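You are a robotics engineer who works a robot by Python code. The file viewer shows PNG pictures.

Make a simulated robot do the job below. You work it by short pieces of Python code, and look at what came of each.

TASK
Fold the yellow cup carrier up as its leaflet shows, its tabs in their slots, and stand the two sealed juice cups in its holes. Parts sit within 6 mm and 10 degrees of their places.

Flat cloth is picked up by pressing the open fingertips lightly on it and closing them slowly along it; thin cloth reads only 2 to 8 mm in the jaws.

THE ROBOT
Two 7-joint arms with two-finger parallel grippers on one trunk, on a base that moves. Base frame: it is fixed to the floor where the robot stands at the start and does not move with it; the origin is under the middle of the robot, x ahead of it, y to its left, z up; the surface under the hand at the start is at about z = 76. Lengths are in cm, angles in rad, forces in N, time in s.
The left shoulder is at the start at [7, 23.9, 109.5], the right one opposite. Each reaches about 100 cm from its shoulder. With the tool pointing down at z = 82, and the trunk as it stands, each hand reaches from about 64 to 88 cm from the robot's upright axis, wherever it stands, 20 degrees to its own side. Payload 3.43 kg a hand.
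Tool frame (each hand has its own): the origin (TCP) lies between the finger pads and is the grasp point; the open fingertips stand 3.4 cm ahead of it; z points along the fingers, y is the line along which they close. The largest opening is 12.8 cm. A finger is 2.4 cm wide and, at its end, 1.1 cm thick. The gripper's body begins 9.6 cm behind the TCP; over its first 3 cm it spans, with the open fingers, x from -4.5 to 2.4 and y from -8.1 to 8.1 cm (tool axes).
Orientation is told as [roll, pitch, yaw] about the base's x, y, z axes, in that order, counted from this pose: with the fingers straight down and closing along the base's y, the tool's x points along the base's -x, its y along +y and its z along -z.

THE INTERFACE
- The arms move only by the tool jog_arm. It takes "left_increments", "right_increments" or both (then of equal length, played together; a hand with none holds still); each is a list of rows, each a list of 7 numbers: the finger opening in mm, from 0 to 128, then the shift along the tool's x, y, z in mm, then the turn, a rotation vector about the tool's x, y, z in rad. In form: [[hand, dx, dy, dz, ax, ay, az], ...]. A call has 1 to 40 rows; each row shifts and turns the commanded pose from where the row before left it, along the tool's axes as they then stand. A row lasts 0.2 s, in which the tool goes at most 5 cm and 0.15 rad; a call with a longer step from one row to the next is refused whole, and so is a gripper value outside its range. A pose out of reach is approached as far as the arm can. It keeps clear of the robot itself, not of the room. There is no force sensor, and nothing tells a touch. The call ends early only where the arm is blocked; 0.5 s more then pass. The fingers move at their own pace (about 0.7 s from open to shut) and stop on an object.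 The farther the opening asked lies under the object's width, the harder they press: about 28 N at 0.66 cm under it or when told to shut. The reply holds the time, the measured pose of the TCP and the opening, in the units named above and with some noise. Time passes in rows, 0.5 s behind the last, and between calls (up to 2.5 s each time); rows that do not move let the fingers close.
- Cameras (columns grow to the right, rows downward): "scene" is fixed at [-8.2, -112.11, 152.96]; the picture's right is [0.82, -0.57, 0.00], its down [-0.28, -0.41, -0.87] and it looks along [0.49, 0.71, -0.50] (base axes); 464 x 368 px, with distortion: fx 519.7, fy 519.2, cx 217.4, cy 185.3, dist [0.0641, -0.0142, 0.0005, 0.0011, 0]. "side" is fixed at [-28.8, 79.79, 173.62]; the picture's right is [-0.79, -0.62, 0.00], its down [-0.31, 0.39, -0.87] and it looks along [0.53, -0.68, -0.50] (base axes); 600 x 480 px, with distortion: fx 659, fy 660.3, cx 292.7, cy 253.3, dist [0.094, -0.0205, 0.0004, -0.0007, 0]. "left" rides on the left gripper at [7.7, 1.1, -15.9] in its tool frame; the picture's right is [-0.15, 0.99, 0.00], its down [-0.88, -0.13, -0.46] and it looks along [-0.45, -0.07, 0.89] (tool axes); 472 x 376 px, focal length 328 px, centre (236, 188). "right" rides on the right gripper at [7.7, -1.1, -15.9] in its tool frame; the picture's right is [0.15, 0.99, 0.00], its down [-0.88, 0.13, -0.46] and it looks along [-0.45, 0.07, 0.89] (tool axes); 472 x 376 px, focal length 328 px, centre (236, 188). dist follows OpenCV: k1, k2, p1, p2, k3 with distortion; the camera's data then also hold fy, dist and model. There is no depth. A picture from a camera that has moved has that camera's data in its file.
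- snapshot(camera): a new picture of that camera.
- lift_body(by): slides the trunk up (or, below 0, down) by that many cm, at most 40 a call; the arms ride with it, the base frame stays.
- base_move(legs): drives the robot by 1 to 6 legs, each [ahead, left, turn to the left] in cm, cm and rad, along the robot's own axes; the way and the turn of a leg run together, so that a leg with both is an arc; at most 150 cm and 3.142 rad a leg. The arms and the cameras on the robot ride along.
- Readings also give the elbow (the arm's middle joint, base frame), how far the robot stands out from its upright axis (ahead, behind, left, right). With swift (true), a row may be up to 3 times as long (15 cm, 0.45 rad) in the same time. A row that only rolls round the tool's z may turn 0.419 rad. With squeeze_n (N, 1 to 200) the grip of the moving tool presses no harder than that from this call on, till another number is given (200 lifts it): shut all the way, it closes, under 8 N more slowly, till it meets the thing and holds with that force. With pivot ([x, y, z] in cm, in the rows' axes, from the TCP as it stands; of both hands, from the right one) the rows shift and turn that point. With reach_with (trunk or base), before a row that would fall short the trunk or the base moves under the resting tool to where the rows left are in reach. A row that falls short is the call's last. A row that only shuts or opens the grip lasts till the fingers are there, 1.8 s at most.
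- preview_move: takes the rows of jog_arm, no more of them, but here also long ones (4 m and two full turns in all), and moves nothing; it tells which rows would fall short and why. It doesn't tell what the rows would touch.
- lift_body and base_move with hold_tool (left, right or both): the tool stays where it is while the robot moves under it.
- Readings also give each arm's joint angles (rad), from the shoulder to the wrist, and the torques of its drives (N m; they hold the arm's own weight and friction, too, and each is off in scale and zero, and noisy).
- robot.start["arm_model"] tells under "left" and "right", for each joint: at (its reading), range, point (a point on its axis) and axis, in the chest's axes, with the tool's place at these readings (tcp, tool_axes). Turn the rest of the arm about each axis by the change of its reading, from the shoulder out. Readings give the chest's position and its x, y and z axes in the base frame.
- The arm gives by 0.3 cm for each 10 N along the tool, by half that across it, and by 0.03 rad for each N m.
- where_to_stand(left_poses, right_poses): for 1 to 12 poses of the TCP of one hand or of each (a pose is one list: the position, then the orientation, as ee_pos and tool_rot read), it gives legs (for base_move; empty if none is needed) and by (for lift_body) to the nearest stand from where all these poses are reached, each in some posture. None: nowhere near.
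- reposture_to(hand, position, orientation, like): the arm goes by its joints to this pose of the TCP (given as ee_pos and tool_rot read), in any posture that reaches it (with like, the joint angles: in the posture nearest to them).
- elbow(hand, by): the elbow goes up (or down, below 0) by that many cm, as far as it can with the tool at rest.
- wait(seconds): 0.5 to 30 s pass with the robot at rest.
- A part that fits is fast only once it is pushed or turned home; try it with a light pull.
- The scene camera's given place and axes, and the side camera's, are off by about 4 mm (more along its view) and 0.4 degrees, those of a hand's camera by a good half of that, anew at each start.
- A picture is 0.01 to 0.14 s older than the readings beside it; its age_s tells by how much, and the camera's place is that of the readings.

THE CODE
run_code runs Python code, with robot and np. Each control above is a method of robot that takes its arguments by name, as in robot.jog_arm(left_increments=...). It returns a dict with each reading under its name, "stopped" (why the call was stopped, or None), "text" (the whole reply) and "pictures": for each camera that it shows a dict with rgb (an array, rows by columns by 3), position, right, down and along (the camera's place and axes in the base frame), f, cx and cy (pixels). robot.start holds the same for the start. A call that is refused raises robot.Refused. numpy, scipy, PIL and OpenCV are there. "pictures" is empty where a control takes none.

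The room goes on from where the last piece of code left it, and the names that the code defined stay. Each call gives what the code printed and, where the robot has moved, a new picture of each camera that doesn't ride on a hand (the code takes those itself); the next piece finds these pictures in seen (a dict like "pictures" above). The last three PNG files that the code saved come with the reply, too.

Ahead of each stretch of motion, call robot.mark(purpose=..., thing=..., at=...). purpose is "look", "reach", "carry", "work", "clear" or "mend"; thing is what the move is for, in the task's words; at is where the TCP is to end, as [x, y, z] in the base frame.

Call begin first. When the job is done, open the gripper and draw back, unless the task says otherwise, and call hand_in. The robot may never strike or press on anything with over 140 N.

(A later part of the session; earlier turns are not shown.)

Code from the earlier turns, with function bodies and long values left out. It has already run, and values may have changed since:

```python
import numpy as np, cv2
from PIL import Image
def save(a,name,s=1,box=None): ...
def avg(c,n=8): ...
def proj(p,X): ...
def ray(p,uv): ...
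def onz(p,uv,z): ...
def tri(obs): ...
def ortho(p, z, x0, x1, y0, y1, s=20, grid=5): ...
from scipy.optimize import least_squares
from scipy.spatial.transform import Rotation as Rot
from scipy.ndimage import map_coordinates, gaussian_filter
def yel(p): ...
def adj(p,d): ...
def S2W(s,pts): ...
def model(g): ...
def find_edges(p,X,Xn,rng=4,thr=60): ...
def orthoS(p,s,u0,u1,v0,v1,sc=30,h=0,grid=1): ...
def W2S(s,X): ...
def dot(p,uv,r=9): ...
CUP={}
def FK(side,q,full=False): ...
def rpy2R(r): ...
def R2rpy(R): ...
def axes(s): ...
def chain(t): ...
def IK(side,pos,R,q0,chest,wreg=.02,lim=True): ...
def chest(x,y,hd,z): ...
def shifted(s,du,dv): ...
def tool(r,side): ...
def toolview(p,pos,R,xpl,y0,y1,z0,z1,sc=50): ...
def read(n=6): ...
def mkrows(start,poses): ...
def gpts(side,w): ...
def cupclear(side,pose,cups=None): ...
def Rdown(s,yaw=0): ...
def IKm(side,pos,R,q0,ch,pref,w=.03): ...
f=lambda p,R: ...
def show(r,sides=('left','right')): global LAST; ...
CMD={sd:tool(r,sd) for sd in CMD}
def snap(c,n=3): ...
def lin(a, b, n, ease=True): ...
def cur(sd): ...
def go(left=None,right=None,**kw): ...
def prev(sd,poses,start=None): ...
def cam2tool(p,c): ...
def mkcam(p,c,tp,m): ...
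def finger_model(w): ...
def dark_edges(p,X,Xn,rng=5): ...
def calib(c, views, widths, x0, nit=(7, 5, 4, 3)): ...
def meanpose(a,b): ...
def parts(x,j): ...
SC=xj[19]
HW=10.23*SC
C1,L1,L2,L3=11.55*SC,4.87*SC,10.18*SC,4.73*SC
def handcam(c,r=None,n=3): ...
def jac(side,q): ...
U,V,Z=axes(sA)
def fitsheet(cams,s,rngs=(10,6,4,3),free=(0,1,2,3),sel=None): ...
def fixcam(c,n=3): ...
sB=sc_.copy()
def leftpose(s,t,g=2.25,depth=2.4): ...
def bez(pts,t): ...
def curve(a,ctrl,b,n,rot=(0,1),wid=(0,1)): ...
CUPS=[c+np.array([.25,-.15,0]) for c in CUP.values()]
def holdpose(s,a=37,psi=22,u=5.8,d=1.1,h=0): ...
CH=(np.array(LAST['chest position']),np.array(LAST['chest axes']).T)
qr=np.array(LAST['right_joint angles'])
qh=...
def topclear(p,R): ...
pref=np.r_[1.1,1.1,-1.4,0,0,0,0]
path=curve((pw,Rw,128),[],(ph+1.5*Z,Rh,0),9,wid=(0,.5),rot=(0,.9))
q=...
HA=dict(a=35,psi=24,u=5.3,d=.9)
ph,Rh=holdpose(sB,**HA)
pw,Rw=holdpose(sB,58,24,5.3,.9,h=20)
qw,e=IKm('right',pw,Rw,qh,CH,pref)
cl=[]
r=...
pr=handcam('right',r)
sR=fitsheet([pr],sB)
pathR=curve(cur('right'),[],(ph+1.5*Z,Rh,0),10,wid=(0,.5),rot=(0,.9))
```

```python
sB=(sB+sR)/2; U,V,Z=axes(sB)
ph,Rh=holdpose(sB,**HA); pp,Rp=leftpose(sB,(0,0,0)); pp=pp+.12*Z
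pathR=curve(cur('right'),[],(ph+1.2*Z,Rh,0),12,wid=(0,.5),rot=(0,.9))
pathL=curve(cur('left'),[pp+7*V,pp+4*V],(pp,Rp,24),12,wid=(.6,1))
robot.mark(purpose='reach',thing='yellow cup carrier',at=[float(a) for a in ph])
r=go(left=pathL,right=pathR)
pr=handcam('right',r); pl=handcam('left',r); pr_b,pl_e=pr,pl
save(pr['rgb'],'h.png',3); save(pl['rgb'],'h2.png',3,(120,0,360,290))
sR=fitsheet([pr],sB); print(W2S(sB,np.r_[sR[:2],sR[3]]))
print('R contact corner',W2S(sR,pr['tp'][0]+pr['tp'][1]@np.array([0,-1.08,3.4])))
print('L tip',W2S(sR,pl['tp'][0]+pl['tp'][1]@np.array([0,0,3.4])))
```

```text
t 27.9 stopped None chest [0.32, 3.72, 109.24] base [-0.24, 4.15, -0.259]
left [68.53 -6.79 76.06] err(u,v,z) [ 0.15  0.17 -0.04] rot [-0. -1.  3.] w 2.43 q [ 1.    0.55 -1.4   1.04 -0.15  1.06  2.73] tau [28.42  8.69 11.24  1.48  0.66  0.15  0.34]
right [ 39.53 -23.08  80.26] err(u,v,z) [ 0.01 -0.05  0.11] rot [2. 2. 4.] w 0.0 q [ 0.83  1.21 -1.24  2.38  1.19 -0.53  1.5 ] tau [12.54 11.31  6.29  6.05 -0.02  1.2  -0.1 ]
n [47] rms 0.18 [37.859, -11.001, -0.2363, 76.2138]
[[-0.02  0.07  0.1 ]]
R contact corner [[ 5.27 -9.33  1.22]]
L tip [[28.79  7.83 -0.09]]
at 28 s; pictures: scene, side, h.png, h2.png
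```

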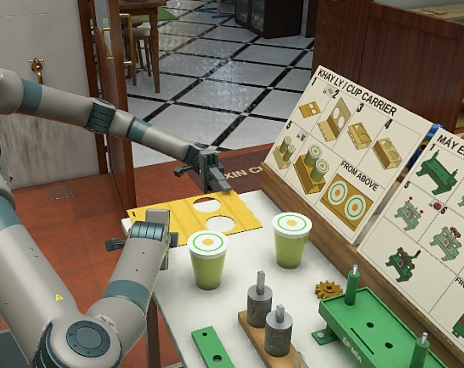

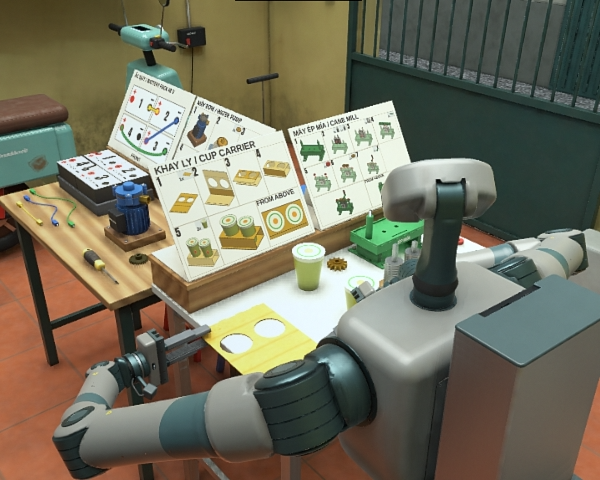

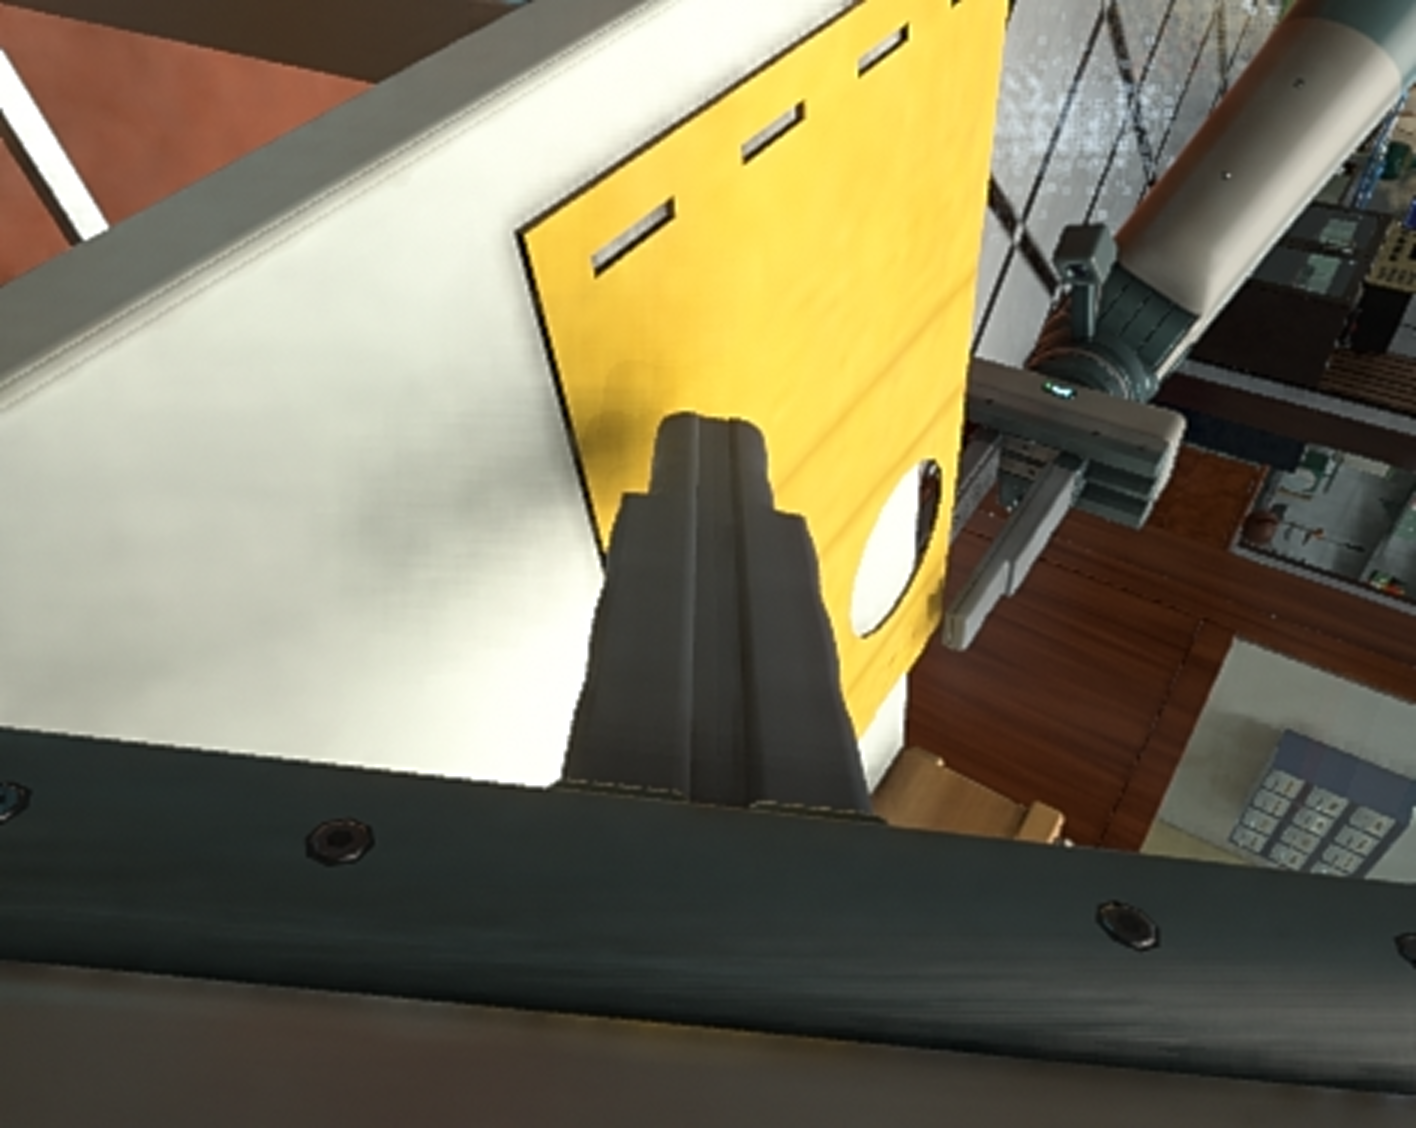

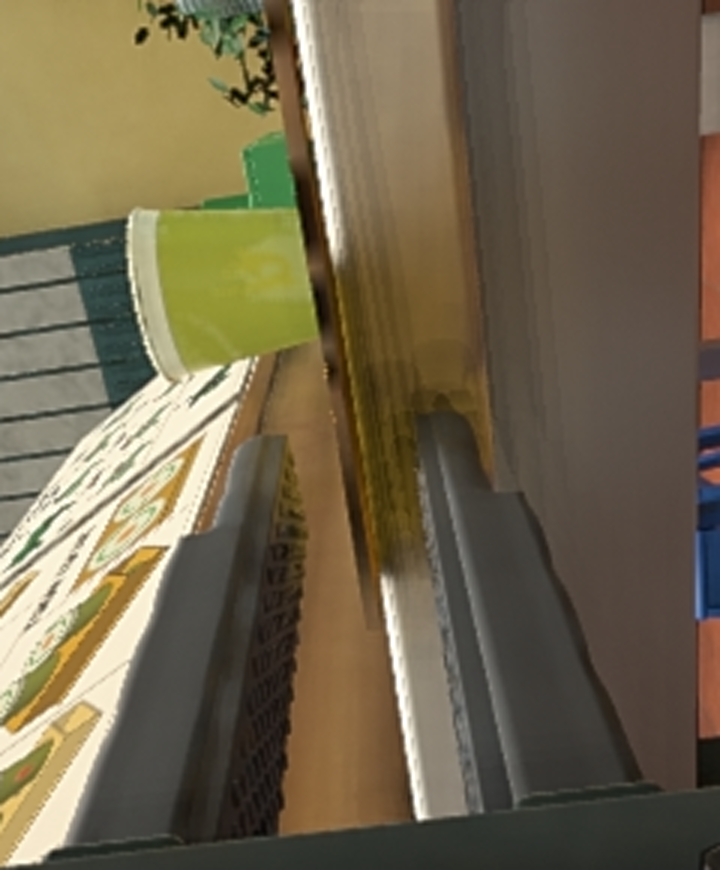

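```python
def sideview(p,s,v,u0,u1,h0,h1,sc=60,gam=1.,grid=1):
    us=u0+(np.arange(int((u1-u0)*sc))+.5)/sc; hs=h1-(np.arange(int((h1-h0)*sc))+.5)/sc
    Uu,H=np.meshgrid(us,hs)
    uv=proj(p,S2W(s,np.c_[Uu.ravel(),np.full(Uu.size,v),H.ravel()])).reshape(*Uu.shape,2).astype(np.float32)
    im=cv2.remap(p['rgb'],uv[...,0],uv[...,1],cv2.INTER_CUBIC); im=(255*(im/255.)**gam).astype(np.uint8)
    for h in np.arange(np.ceil(h0/grid)*grid,h1,grid):
        cv2.putText(im,'%g'%h,(2,int((h1-h)*sc)+4),0,.4,(0,0,255),1)
        for u in np.arange(np.ceil(u0/grid)*grid,u1,grid): cv2.circle(im,(int((u-u0)*sc),int((h1-h)*sc)),1,(0,0,255),-1)
    for u in np.arange(np.ceil(u0/grid)*grid,u1,grid): cv2.putText(im,'%g'%u,(int((u-u0)*sc)-6,12),0,.4,(0,0,255),1)
    return im
Image.fromarray(sideview(pl_e,sR,HW,20,33,-2,2,110,.7,.5)).save('o.png')
Image.fromarray(sideview(pr_b,sR,-HW,-2,6,-1,1,160,1,.5)).save('o2.png')
Image.fromarray(orthoS(pr_b,sR,-1,4,-11,11,65,0,.5)).save('o3.png')
```

```text
at 28 s; pictures: o.png, o2.png, o3.png
```

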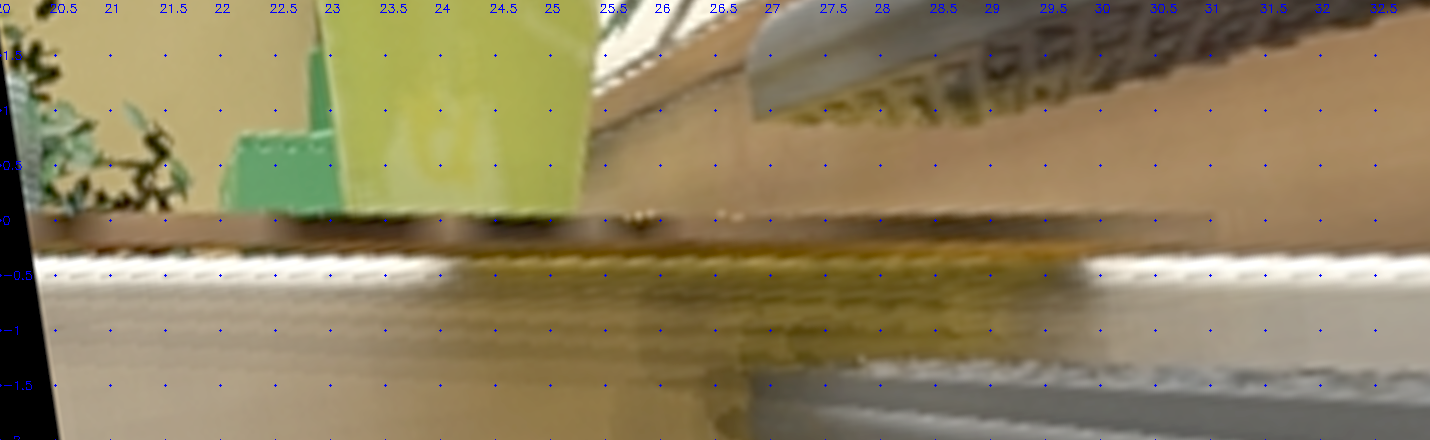

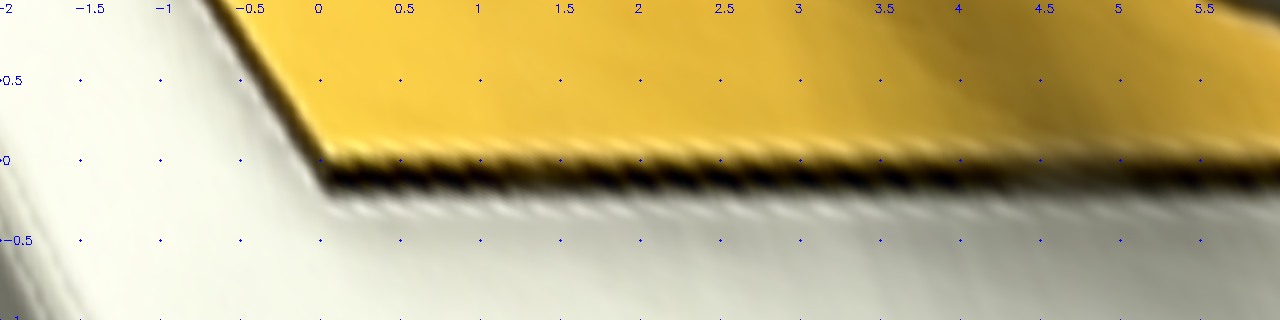

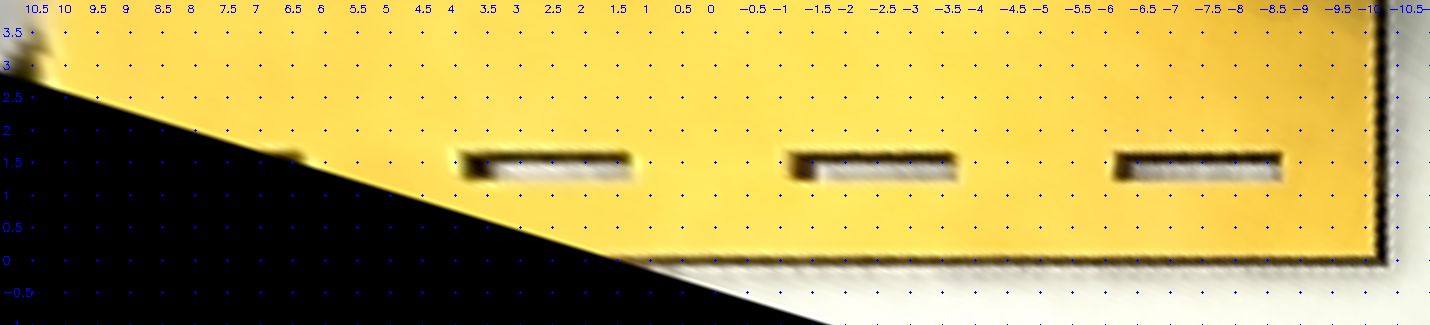

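```python
r0=LAST
p,R=CMD['right']; tg=(p-1.45*Z+.05*V,R,0)
robot.mark(purpose='reach',thing='yellow cup carrier',at=[float(a) for a in tg[0]])
pL,RL=CMD['left']
r=go(right=lin(cur('right'),tg,4),left=lin(cur('left'),(pL+.05*Z,RL,14),4))
def force(side,r,r0):
    J=jac(side,r[side+'_joint angles']); dt=np.array(r[side+'_joint torques'])-r0[side+'_joint torques']
    f=-np.linalg.lstsq(J[:3].T,dt,rcond=None)[0]; f=np.array(r['chest axes']).T@f
    return np.array(axes(sB))@f
print('force on right (u,v,z)',force('right',r,r0))
pr=handcam('right',r); pr_c=pr
sR2=fitsheet([pr],sR); print(W2S(sB,np.r_[sR2[:2],sR2[3]]))
print('R contact corner',W2S(sR2,pr['tp'][0]+pr['tp'][1]@np.array([0,-1.08,3.4])))
rfree=r0
r=go(left=[(*CMD['left'],0)])
pr=handcam('right',r); pl=handcam('left',r); pr_d,pl_f=pr,pl
save(pr['rgb'],'h.png',3,(100,0,440,280)); save(pl['rgb'],'h2.png',3,(120,0,360,290))
sR3=fitsheet([pr],sR2); print(W2S(sB,np.r_[sR3[:2],sR3[3]]))
print('L tip',W2S(sR3,pl['tp'][0]+pl['tp'][1]@np.array([0,0,3.4])))
```

```text
t 29.6 stopped None chest [0.16, 3.91, 109.39] base [-0.24, 4.15, -0.259]
left [68.32 -6.87 76.24] err(u,v,z) [-0.03  0.04  0.09] rot [1. 1. 3.] w 1.43 q [ 1.    0.55 -1.4   1.05 -0.15  1.06  2.73] tau [28.09  9.5  12.    0.77  0.55  0.16  0.27]
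right [ 39.52 -23.07  78.96] err(u,v,z) [-0.   -0.09  0.26] rot [ 7. -2.  3.] w 0.0 q [ 0.8   1.21 -1.25  2.36  1.17 -0.5   1.48] tau [ 9.89 12.26  4.25  4.76  0.   -0.5  -0.06]
force on right (u,v,z) [1.23 1.61 5.5 ]
n [13] rms 0.17 [34.7679, -11.0736, -0.291, 76.9029]
[[-3.01 -0.72  0.79]]
R contact corner [[ 8.77 -8.1  -0.75]]
t 30.6 stopped None chest [0.17, 3.91, 109.39] base [-0.24, 4.15, -0.259]
left [68.29 -6.88 76.24] err(u,v,z) [-0.06  0.03  0.09] rot [1. 1. 1.] w 0.2 q [ 1.    0.55 -1.4   1.05 -0.15  1.06  2.73] tau [28.16  8.73 11.92  0.14  0.64  0.07  0.45]
n [23] rms 0.26 [34.9086, -13.0988, -0.196, 77.1451]
[[-2.4  -2.66  1.03]]
L tip [[31.39  9.29 -0.88]]
at 31 s; pictures: scene, side, h.png, h2.png
```

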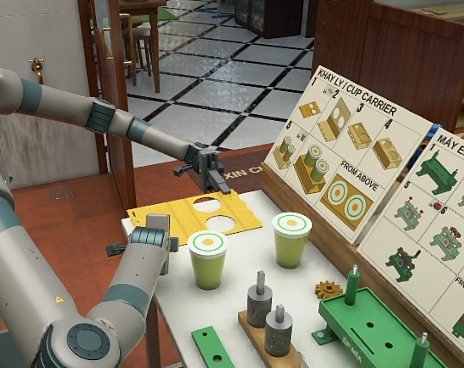

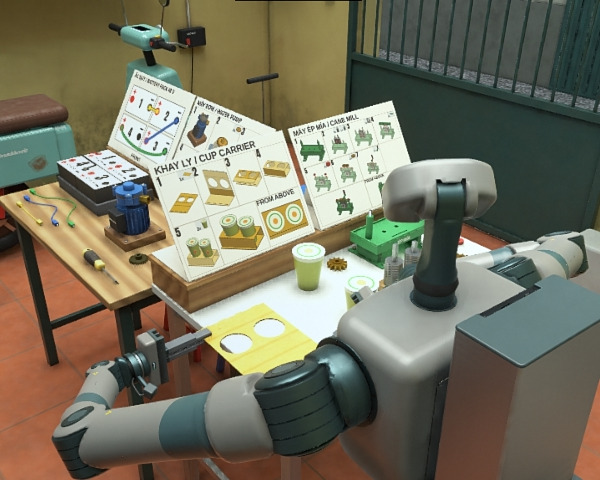

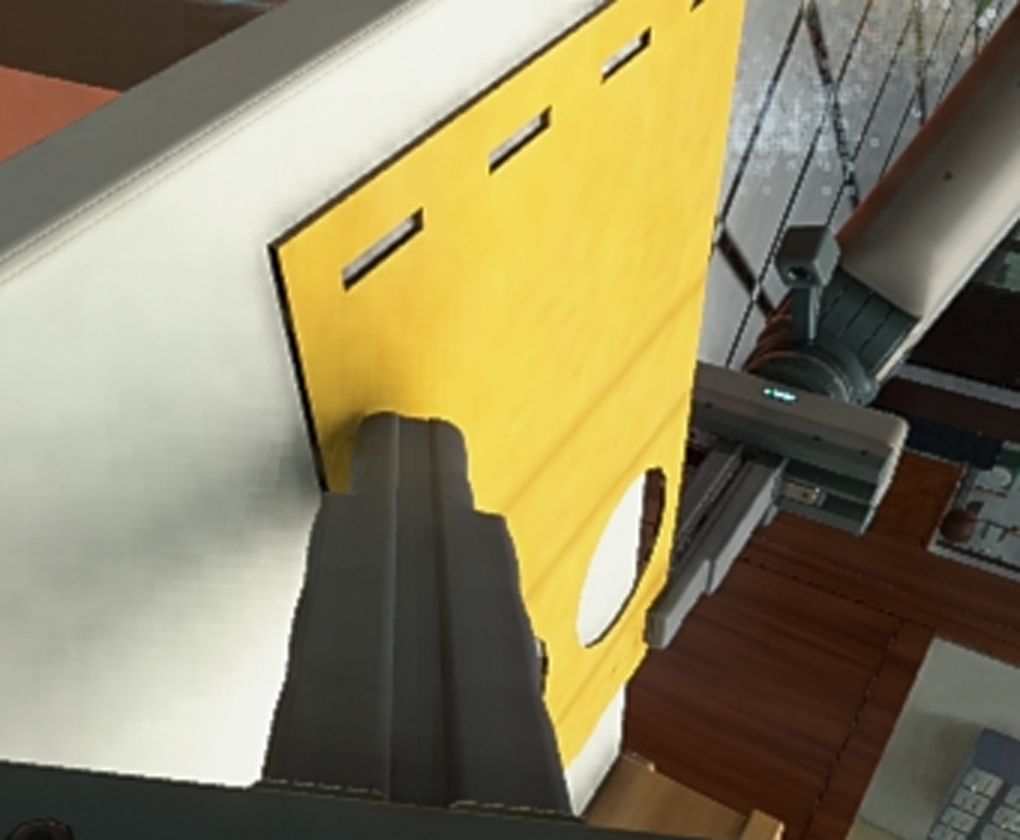

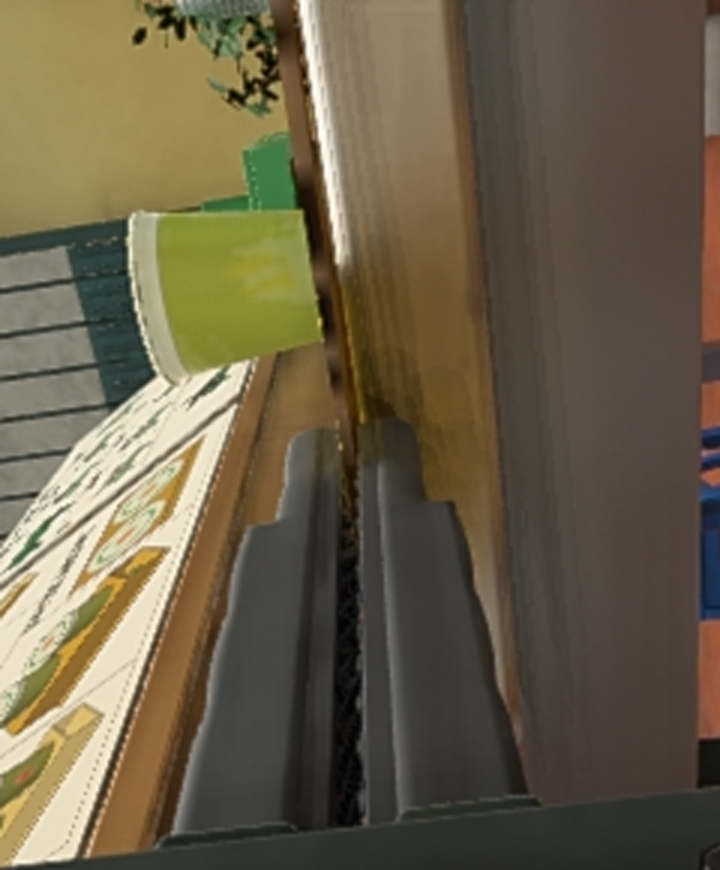

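```python
TH=.24
def yedges(p,X,Xn,rng=4,thr=70):
    Y=yel(p); a=proj(p,X); b=proj(p,Xn); H,Wd=Y.shape
    # normal in the picture: square to the edge's direction
    d3=np.cross(Xn-X,NRM); c=proj(p,X+d3); d=c-a; d/=np.linalg.norm(d,axis=1)[:,None]
    n=np.c_[-d[:,1],d[:,0]]; n*=np.sign(np.sum(n*(b-a),1))[:,None]
    t=np.arange(-rng,rng+.01,.1); out=[]
    for i in range(len(a)):
        q=a[i]+t[:,None]*n[i]
        if q.min()<1 or q[:,0].max()>Wd-2 or q[:,1].max()>H-2: continue
        y=map_coordinates(Y,[q[:,1],q[:,0]],order=1); hi=np.median(y[:10]); lo=y.min()
        if hi-lo<thr or hi<90: continue
        out.append((i,q[np.argmax(y<(hi+max(lo,0))/2)],n[i]))
    return out
NRM=np.array([0,0,1.])
def basemodel():
    pts=[];nr=[]
    for u in np.arange(.3,3.6,.25): pts.append([u,-HW]);nr.append([0,-1])
    for u in np.arange(3,16,.7): pts.append([u,HW]);nr.append([0,1])
    for v in np.arange(-9.8,2,.4): pts.append([0,v]);nr.append([-1,0])
    return np.array(pts),np.array(nr,float)
def fitbase(p,s,extra=True,rngs=(6,4,3,2.5),free=(0,1,2,3),keep=None):
    pts,nr=basemodel()
    if extra:
        a=np.arange(0,6.28,.2); pts=np.r_[pts,np.c_[21.485*SC+3.894*SC*np.cos(a),5.022*SC+3.894*SC*np.sin(a)]]; nr=np.r_[nr,-np.c_[np.cos(a),np.sin(a)]]
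    if keep is not None: k=keep(pts); pts=pts[k]; nr=nr[k]
    s=s.copy(); free=list(free)
    for rng in rngs:
        e=yedges(p,S2W(s,pts),S2W(s,pts+.1*nr),rng)
        def res(y):
            t=s.copy(); t[free]=y; a=proj(p,S2W(t,pts)); return np.array([(a[i]-q)@n for i,q,n in e])
        o=least_squares(res,s[free],loss='soft_l1',f_scale=.5); s[free]=o.x
    print('n',len(e),'rms',np.sqrt(np.mean(o.fun**2)).round(2),np.round(s,4).tolist()); return s
for p in [pr_b,pr_c,pr_d]:
    s=fitbase(p,sR); print(W2S(sB,np.r_[s[:2],s[3]]),'corner',W2S(s,p['tp'][0]+p['tp'][1]@np.array([0,-1.08,3.4])))
sF=sB.copy(); sF[3]=76.2
def wallT(s,t):
    U,V,Z=axes(s); h1,h2,h3,d,a=chain(t)
    return S2W(s,[h3[0],0,h3[1]])[0],Rot.from_rotvec(-V*a).as_matrix()
o0,_=wallT(sF,(0,0,0)); G0=(CMD['left'][0]-o0,CMD['left'][1].copy()); print('grip',np.array(axes(sF))@G0[0])
def lpose(t,off=(0,0,0)):
    o,Rw=wallT(sF,t); return (o+Rw@G0[0]+np.array(off)@np.array(axes(sF)),Rw@G0[1],0)
def tpath(tk,n):
    t=np.arange(1,n+1)/n; t=.5*(3*t**2-2*t**3)+.5*t
    return [lpose(bez(tk,k)) for k in t]
pathL=tpath([(0,0,0),(2,22,1),(15,28,2),(35,28,3)],14)
p,R=CMD['right']; pathR=lin(cur('right'),(p-.17*Z,R,0),2)
robot.mark(purpose='work',thing='yellow cup carrier',at=[float(a) for a in pathL[-1][0]])
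r=go(left=pathL,right=pathR)
print('force on right',force('right',r,rfree))
pr=handcam('right',r); pl=handcam('left',r); pr_e=pr
def overlay(p,s,t,sc=3,box=None,name='h.png'):
    im=cv2.resize(p['rgb'],None,fx=sc,fy=sc,interpolation=cv2.INTER_CUBIC)
    h1,h2,h3,d,a=chain(t); prof=[np.array([0,-TH/2]),h1,h2,h3,h3+d*L3]
    for q in prof:
        for v in np.linspace(-HW,HW,21):
            uv=proj(p,S2W(s,[q[0],v,q[1]]))[0]; cv2.circle(im,tuple(int(round(x*sc+(sc-1)/2)) for x in uv),1,(0,0,255),-1)
    for a_,b_ in zip(prof[:-1],prof[1:]):
        for k in np.linspace(0,1,8):
            for v in [-HW,HW]:
                q=a_+(b_-a_)*k; uv=proj(p,S2W(s,[q[0],v,q[1]]))[0]; cv2.circle(im,tuple(int(round(x*sc+(sc-1)/2)) for x in uv),1,(255,0,0),-1)
    if box: im=im[box[1]*sc:box[3]*sc,box[0]*sc:box[2]*sc]
    Image.fromarray(im).save(name)
overlay(pr,sF,(35,28,3),3,(100,0,472,290))
```

```text
n 92 rms 0.3 [37.825, -11.0529, -0.2349, 76.2599]
[[-0.04  0.01  0.14]] corner [[ 5.27 -9.28  1.18]]
n 93 rms 0.33 [37.8524, -11.0858, -0.2349, 76.1631]
[[-0.01 -0.01  0.05]] corner [[ 5.29 -9.28 -0.01]]
n 93 rms 0.24 [37.8299, -11.1078, -0.2344, 76.187]
[[-0.02 -0.04  0.07]] corner [[ 5.31 -9.26 -0.03]]
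grip [ 2.25 11.16  0.07]
t 33.9 stopped None chest [0.25, 3.96, 109.24] base [-0.24, 4.15, -0.259]
left [60.91 -4.99 90.3 ] err(u,v,z) [0.12 0.14 0.35] rot [-4. -4.  2.] w 0.2 q [ 0.95  0.79 -1.14  1.66 -0.42  0.76  1.98] tau [22.52  8.85 11.46  2.69  0.14  0.72  0.34]
right [ 39.51 -23.05  78.92] err(u,v,z) [-0.02 -0.07  0.39] rot [ 7. -6.  3.] w 0.0 q [ 0.8   1.21 -1.25  2.36  1.18 -0.5   1.47] tau [ 8.58 11.62  3.16  3.83 -0.21 -1.15 -0.01]
force on right [-0.13 -0.27  9.74]
at 34 s; pictures: scene, side, h.png
```

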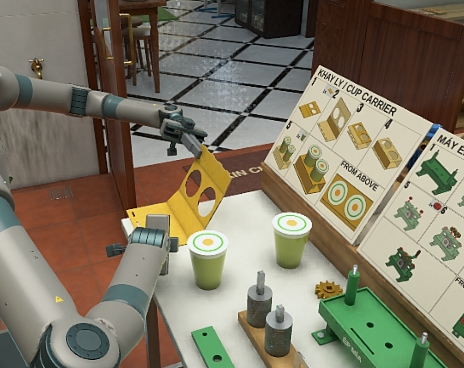

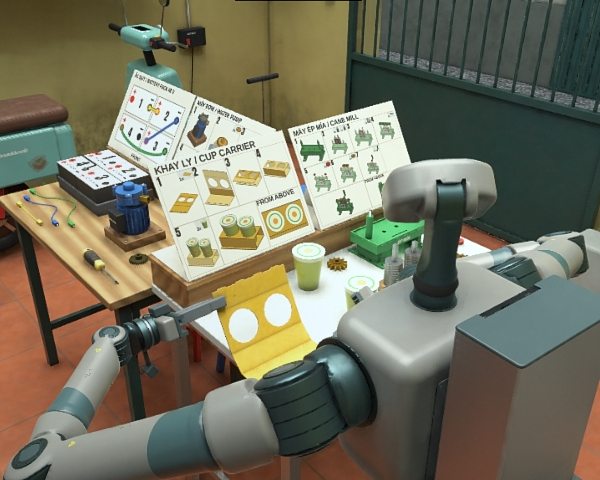

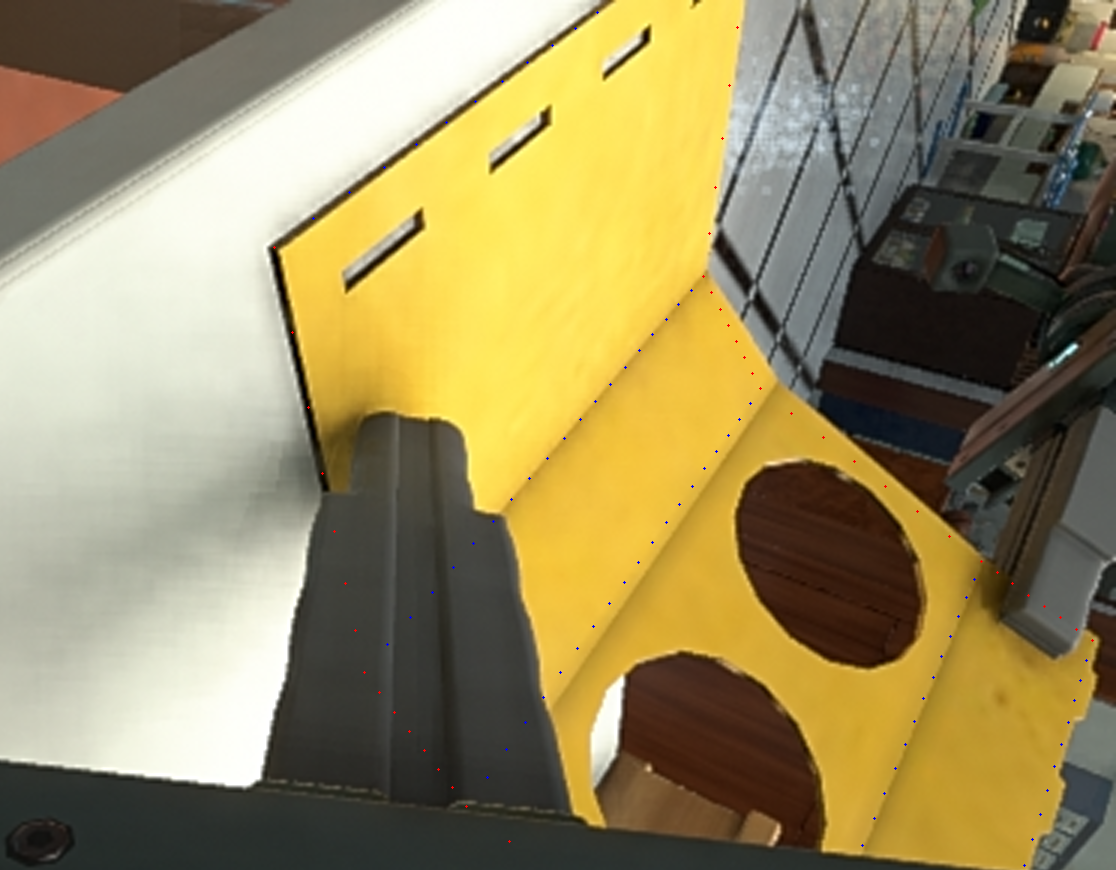

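```python
pathL=tpath([(35,28,3),(60,33,4),(92,33,5),(91,42,6)],14)
robot.mark(purpose='work',thing='yellow cup carrier',at=[float(a) for a in pathL[-1][0]])
r=go(left=pathL)
pr=handcam('right'); pr_f=pr
overlay(pr,sF,(91,42,6),3,(100,0,472,290))
```

```text
t 37.0 stopped None chest [0.19, 3.94, 109.24] base [-0.24, 4.15, -0.259]
left [43.14 -0.78 89.85] err(u,v,z) [-0.02  0.08  0.12] rot [-0.  2.  0.] w 0.2 q [ 0.52  0.95 -0.87  2.23 -0.8   0.54  0.99] tau [16.09 15.09 10.49  1.32  0.19 -0.26  0.22]
at 37 s; pictures: scene, side, h.png
```

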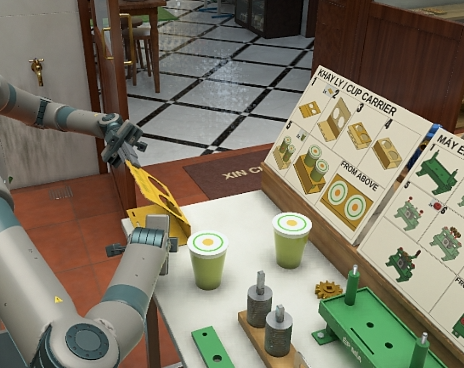

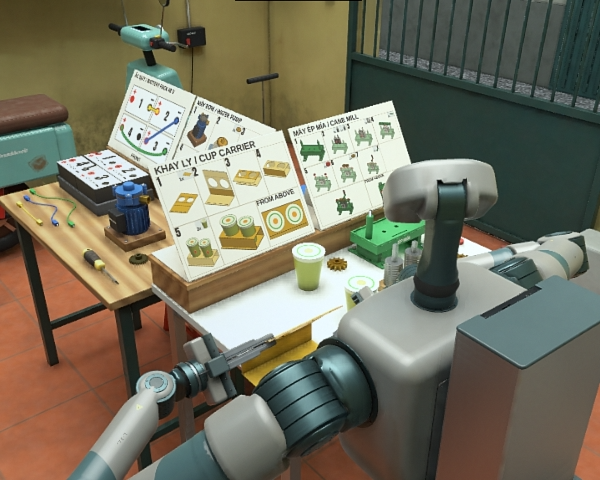

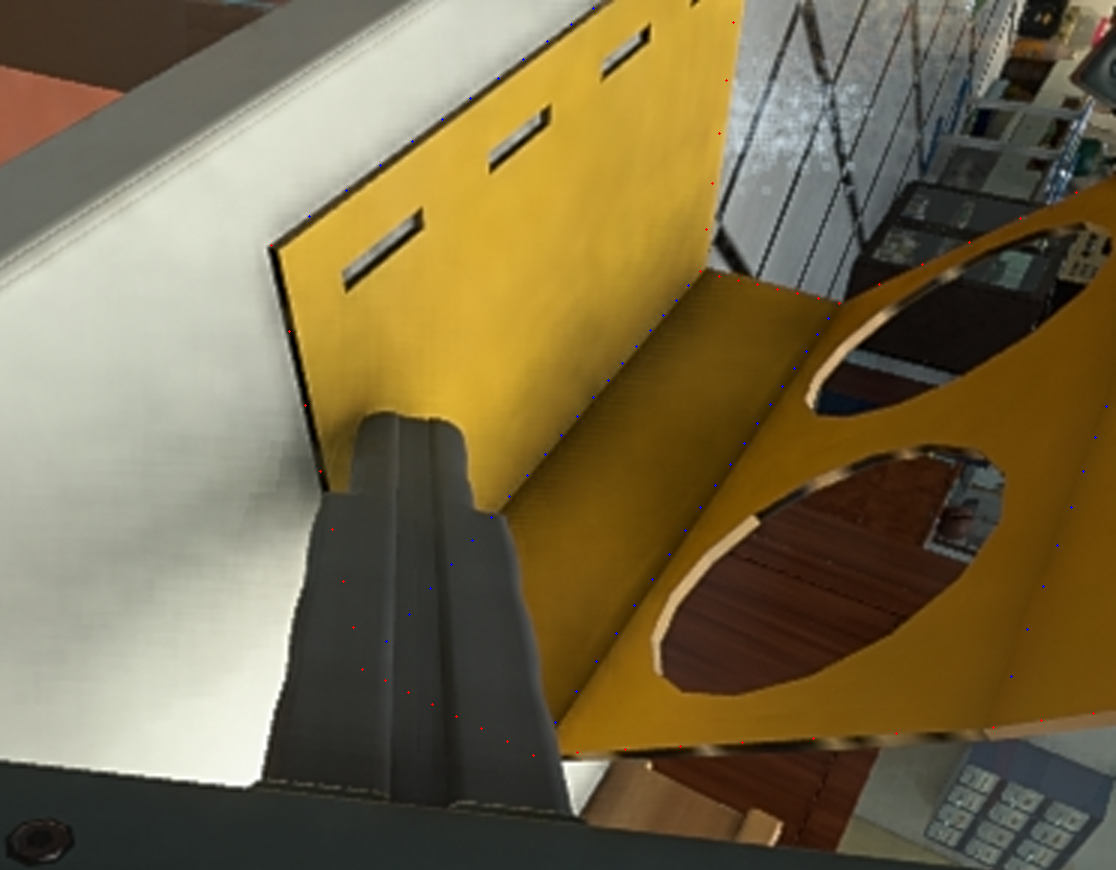

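```python
ks=[(91,42,6),(91,62,8),(91,80,10),(91,82,30),(90.5,82,60),(90,82,98)]
from scipy.interpolate import PchipInterpolator
ks=np.array(ks,float); ss=np.r_[0,np.cumsum(np.diff(ks.sum(1)))]; f=PchipInterpolator(ss/ss[-1],ks)
n=24; t=np.arange(1,n+1)/n; t=.5*(3*t**2-2*t**3)+.5*t
pathL=[lpose(f(k)) for k in t]
print(prev('left',pathL), min((chain(f(k))[2]+chain(f(k))[3]*(L3+.25))[1] for k in t))
robot.mark(purpose='work',thing='yellow cup carrier',at=[float(a) for a in pathL[-1][0]])
r=go(left=pathL)
pr=handcam('right'); pr_g=pr; pl=handcam('left',r); pl_g=pl
overlay(pr,sF,(90,82,98),4,(160,0,472,290))
save(pl['rgb'],'h2.png',3,(60,0,400,290))
```

```text
every row is in reach 1.1760981324555404
t 42.6 stopped None chest [0.09, 3.96, 109.44] base [-0.24, 4.15, -0.259]
left [41.85 -0.43 79.99] err(u,v,z) [-0.14  0.12 -0.08] rot [ 3. -2.  0.] w 0.2 q [ 0.07  0.6  -0.38  2.08 -1.15  0.97 -1.24] tau [13.65 11.93  7.51  4.42  0.83 -0.62  0.16]
at 43 s; pictures: scene, side, h.png, h2.png
```

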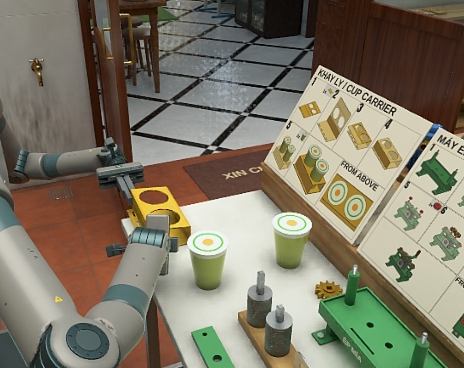

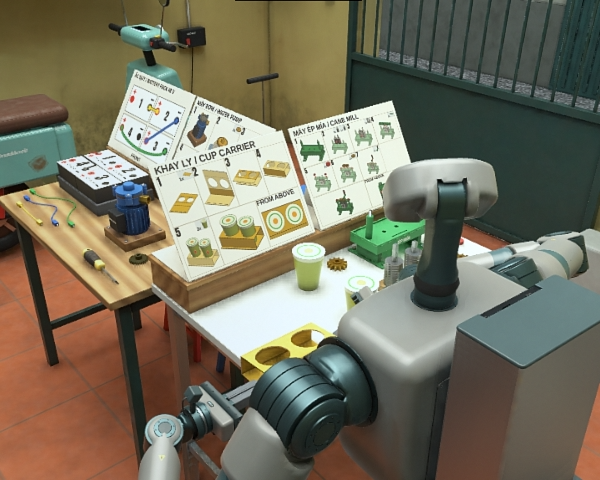

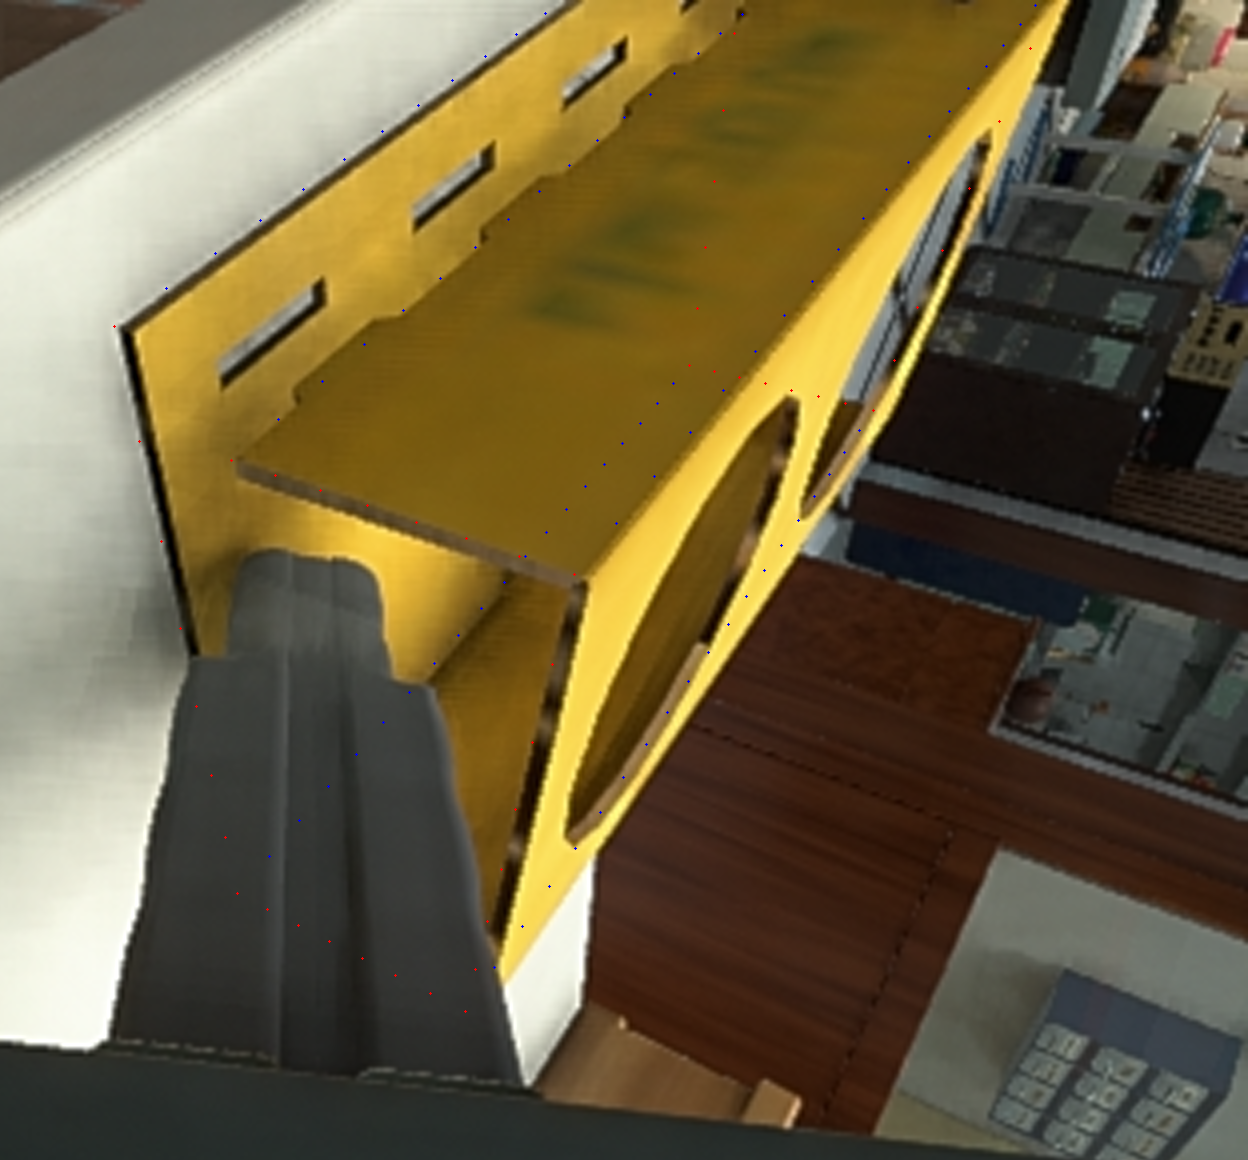

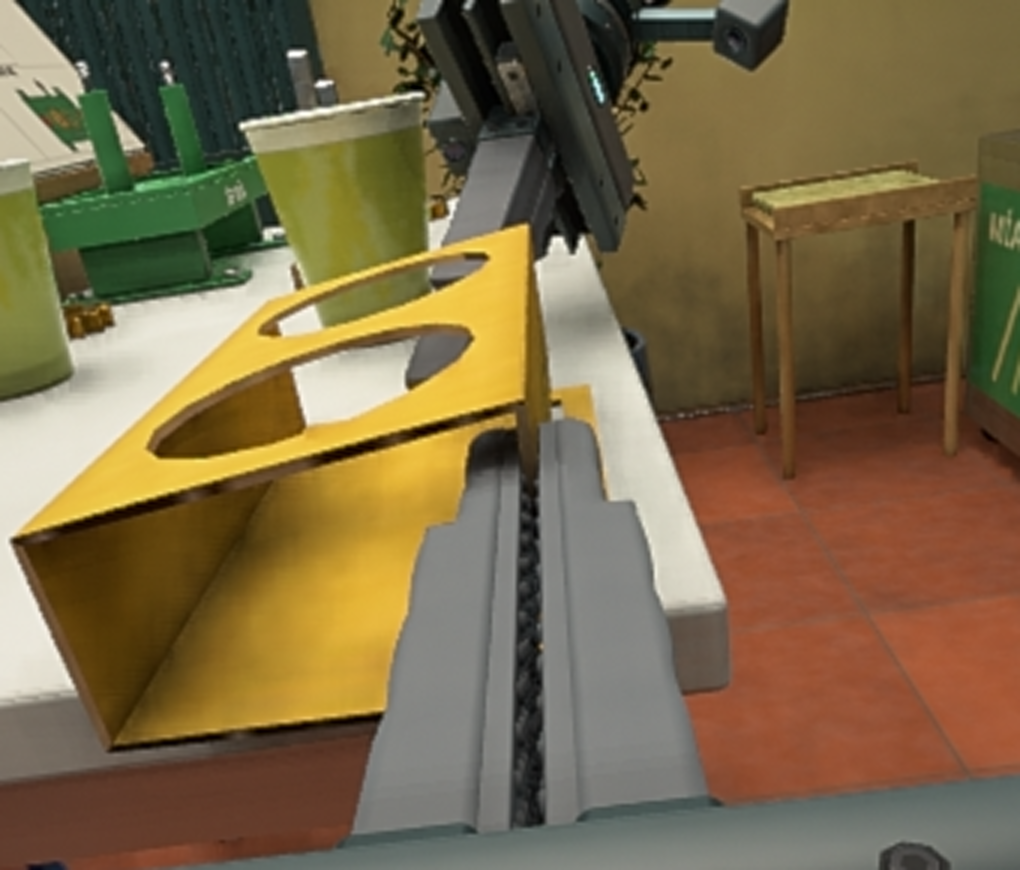

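```python
# the right hand stands still: keep one camera place, anchored on the base panel
def same(p,ref):
    q=dict(ref); q['rgb']=p['rgb']; return q
sref=fitbase(pr_d,sR)
for p in [pr_e,pr_f,pr_g]:
    s=fitbase(same(p,pr_d),sref,extra=False,keep=lambda q:q[:,1]<5,free=(0,1,2)); print(W2S(sref,np.r_[s[:2],s[3]]))
sg_=s
Image.fromarray(sideview(same(pr_g,pr_d),sg_,-HW,-1,6,-1,7.5,130,.8,.5)).save('o.png')
Image.fromarray(orthoS(same(pr_g,pr_d),sg_,-1,4,-11,11,65,0,.5)).save('o3.png')
```

```text
n 93 rms 0.24 [37.8299, -11.1078, -0.2344, 76.187]
n 41 rms 0.1 [37.7993, -11.0957, -0.2275, 76.187]
[[-0.03  0.    0.  ]]
n 41 rms 0.08 [37.809, -11.1027, -0.2281, 76.187]
[[-0.02  0.    0.  ]]
n 40 rms 0.07 [37.8706, -11.077, -0.2339, 76.187]
[[0.03 0.04 0.  ]]
at 43 s; pictures: o.png, o3.png
```

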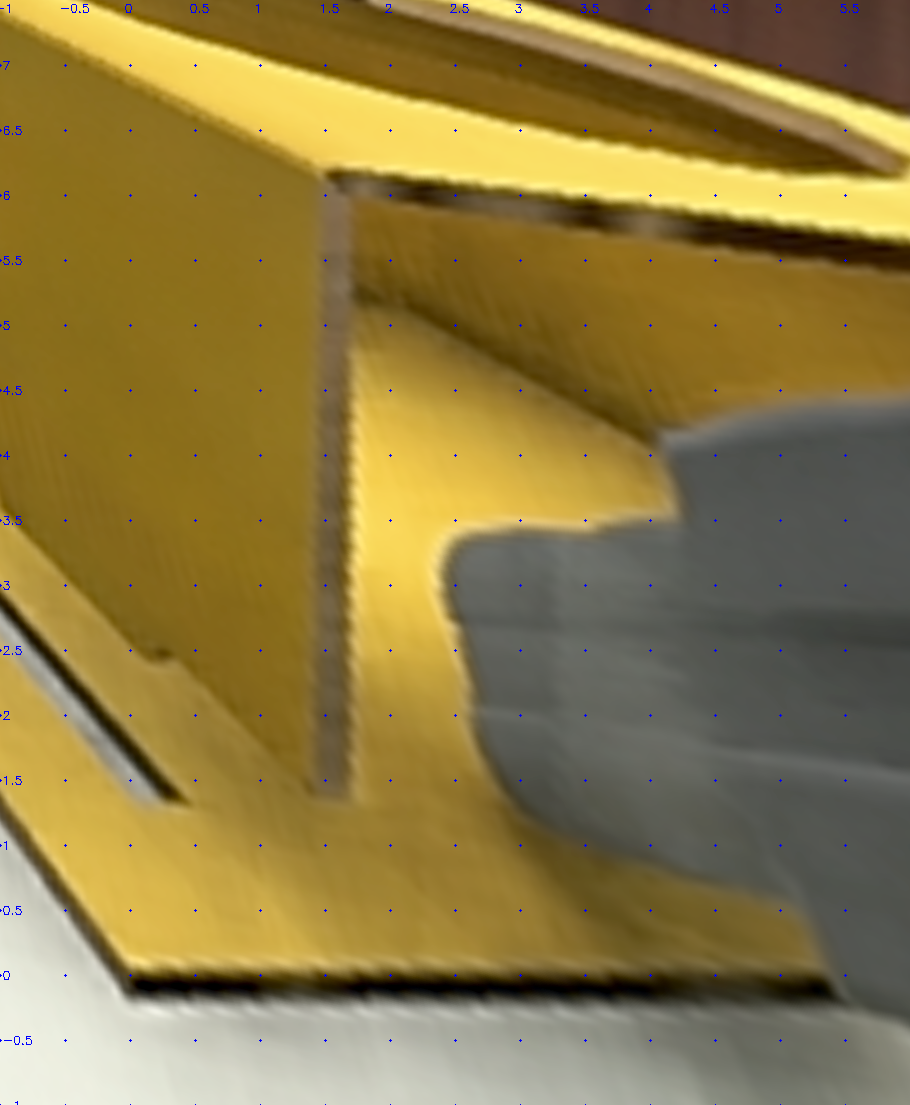

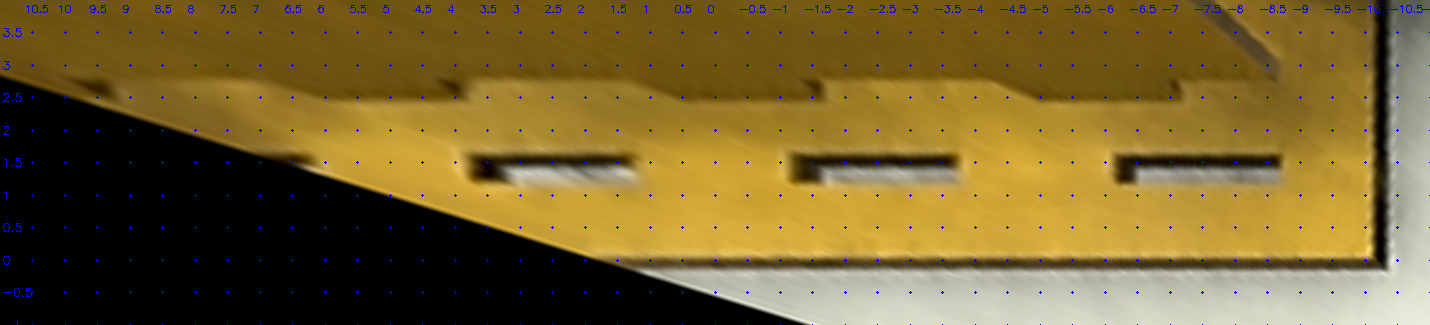

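```python
U,V,Z=axes(sF)
p,R=CMD['left']; tg=(p-.92*Z-.11*U,R,0)
robot.mark(purpose='work',thing='tabs in their slots',at=[float(a) for a in tg[0]-.5*Z])
r=go(left=lin(cur('left'),tg,4)); rL0=r
def look(name='o.png'):
    p=same(snap('right'),pr_d); s=fitbase(p,sg_,extra=False,keep=lambda q:q[:,1]<5,free=(0,1,2))
    Image.fromarray(sideview(p,s,-HW,-1,4,-.6,5.6,130,.8,.5)).save(name)
    Image.fromarray(orthoS(p,s,-.6,3,-11,7,80,0,.5)).save('o3.png')
    save(p['rgb'],'h.png',6,(180,0,370,150)); return p,s
pr_h,s=look()
```

```text
t 43.7 stopped None chest [0.09, 3.99, 109.44] base [-0.24, 4.16, -0.259]
left [41.92 -0.39 79.21] err(u,v,z) [0.03 0.18 0.06] rot [ 2. -2.  1.] w 0.2 q [ 0.06  0.6  -0.39  2.06 -1.15  0.98 -1.27] tau [12.56 11.5   6.31  4.95  0.84 -0.77  0.18]
n 40 rms 0.06 [37.8724, -11.0793, -0.234, 76.187]
at 44 s; pictures: scene, side, o.png, o3.png, h.png
```

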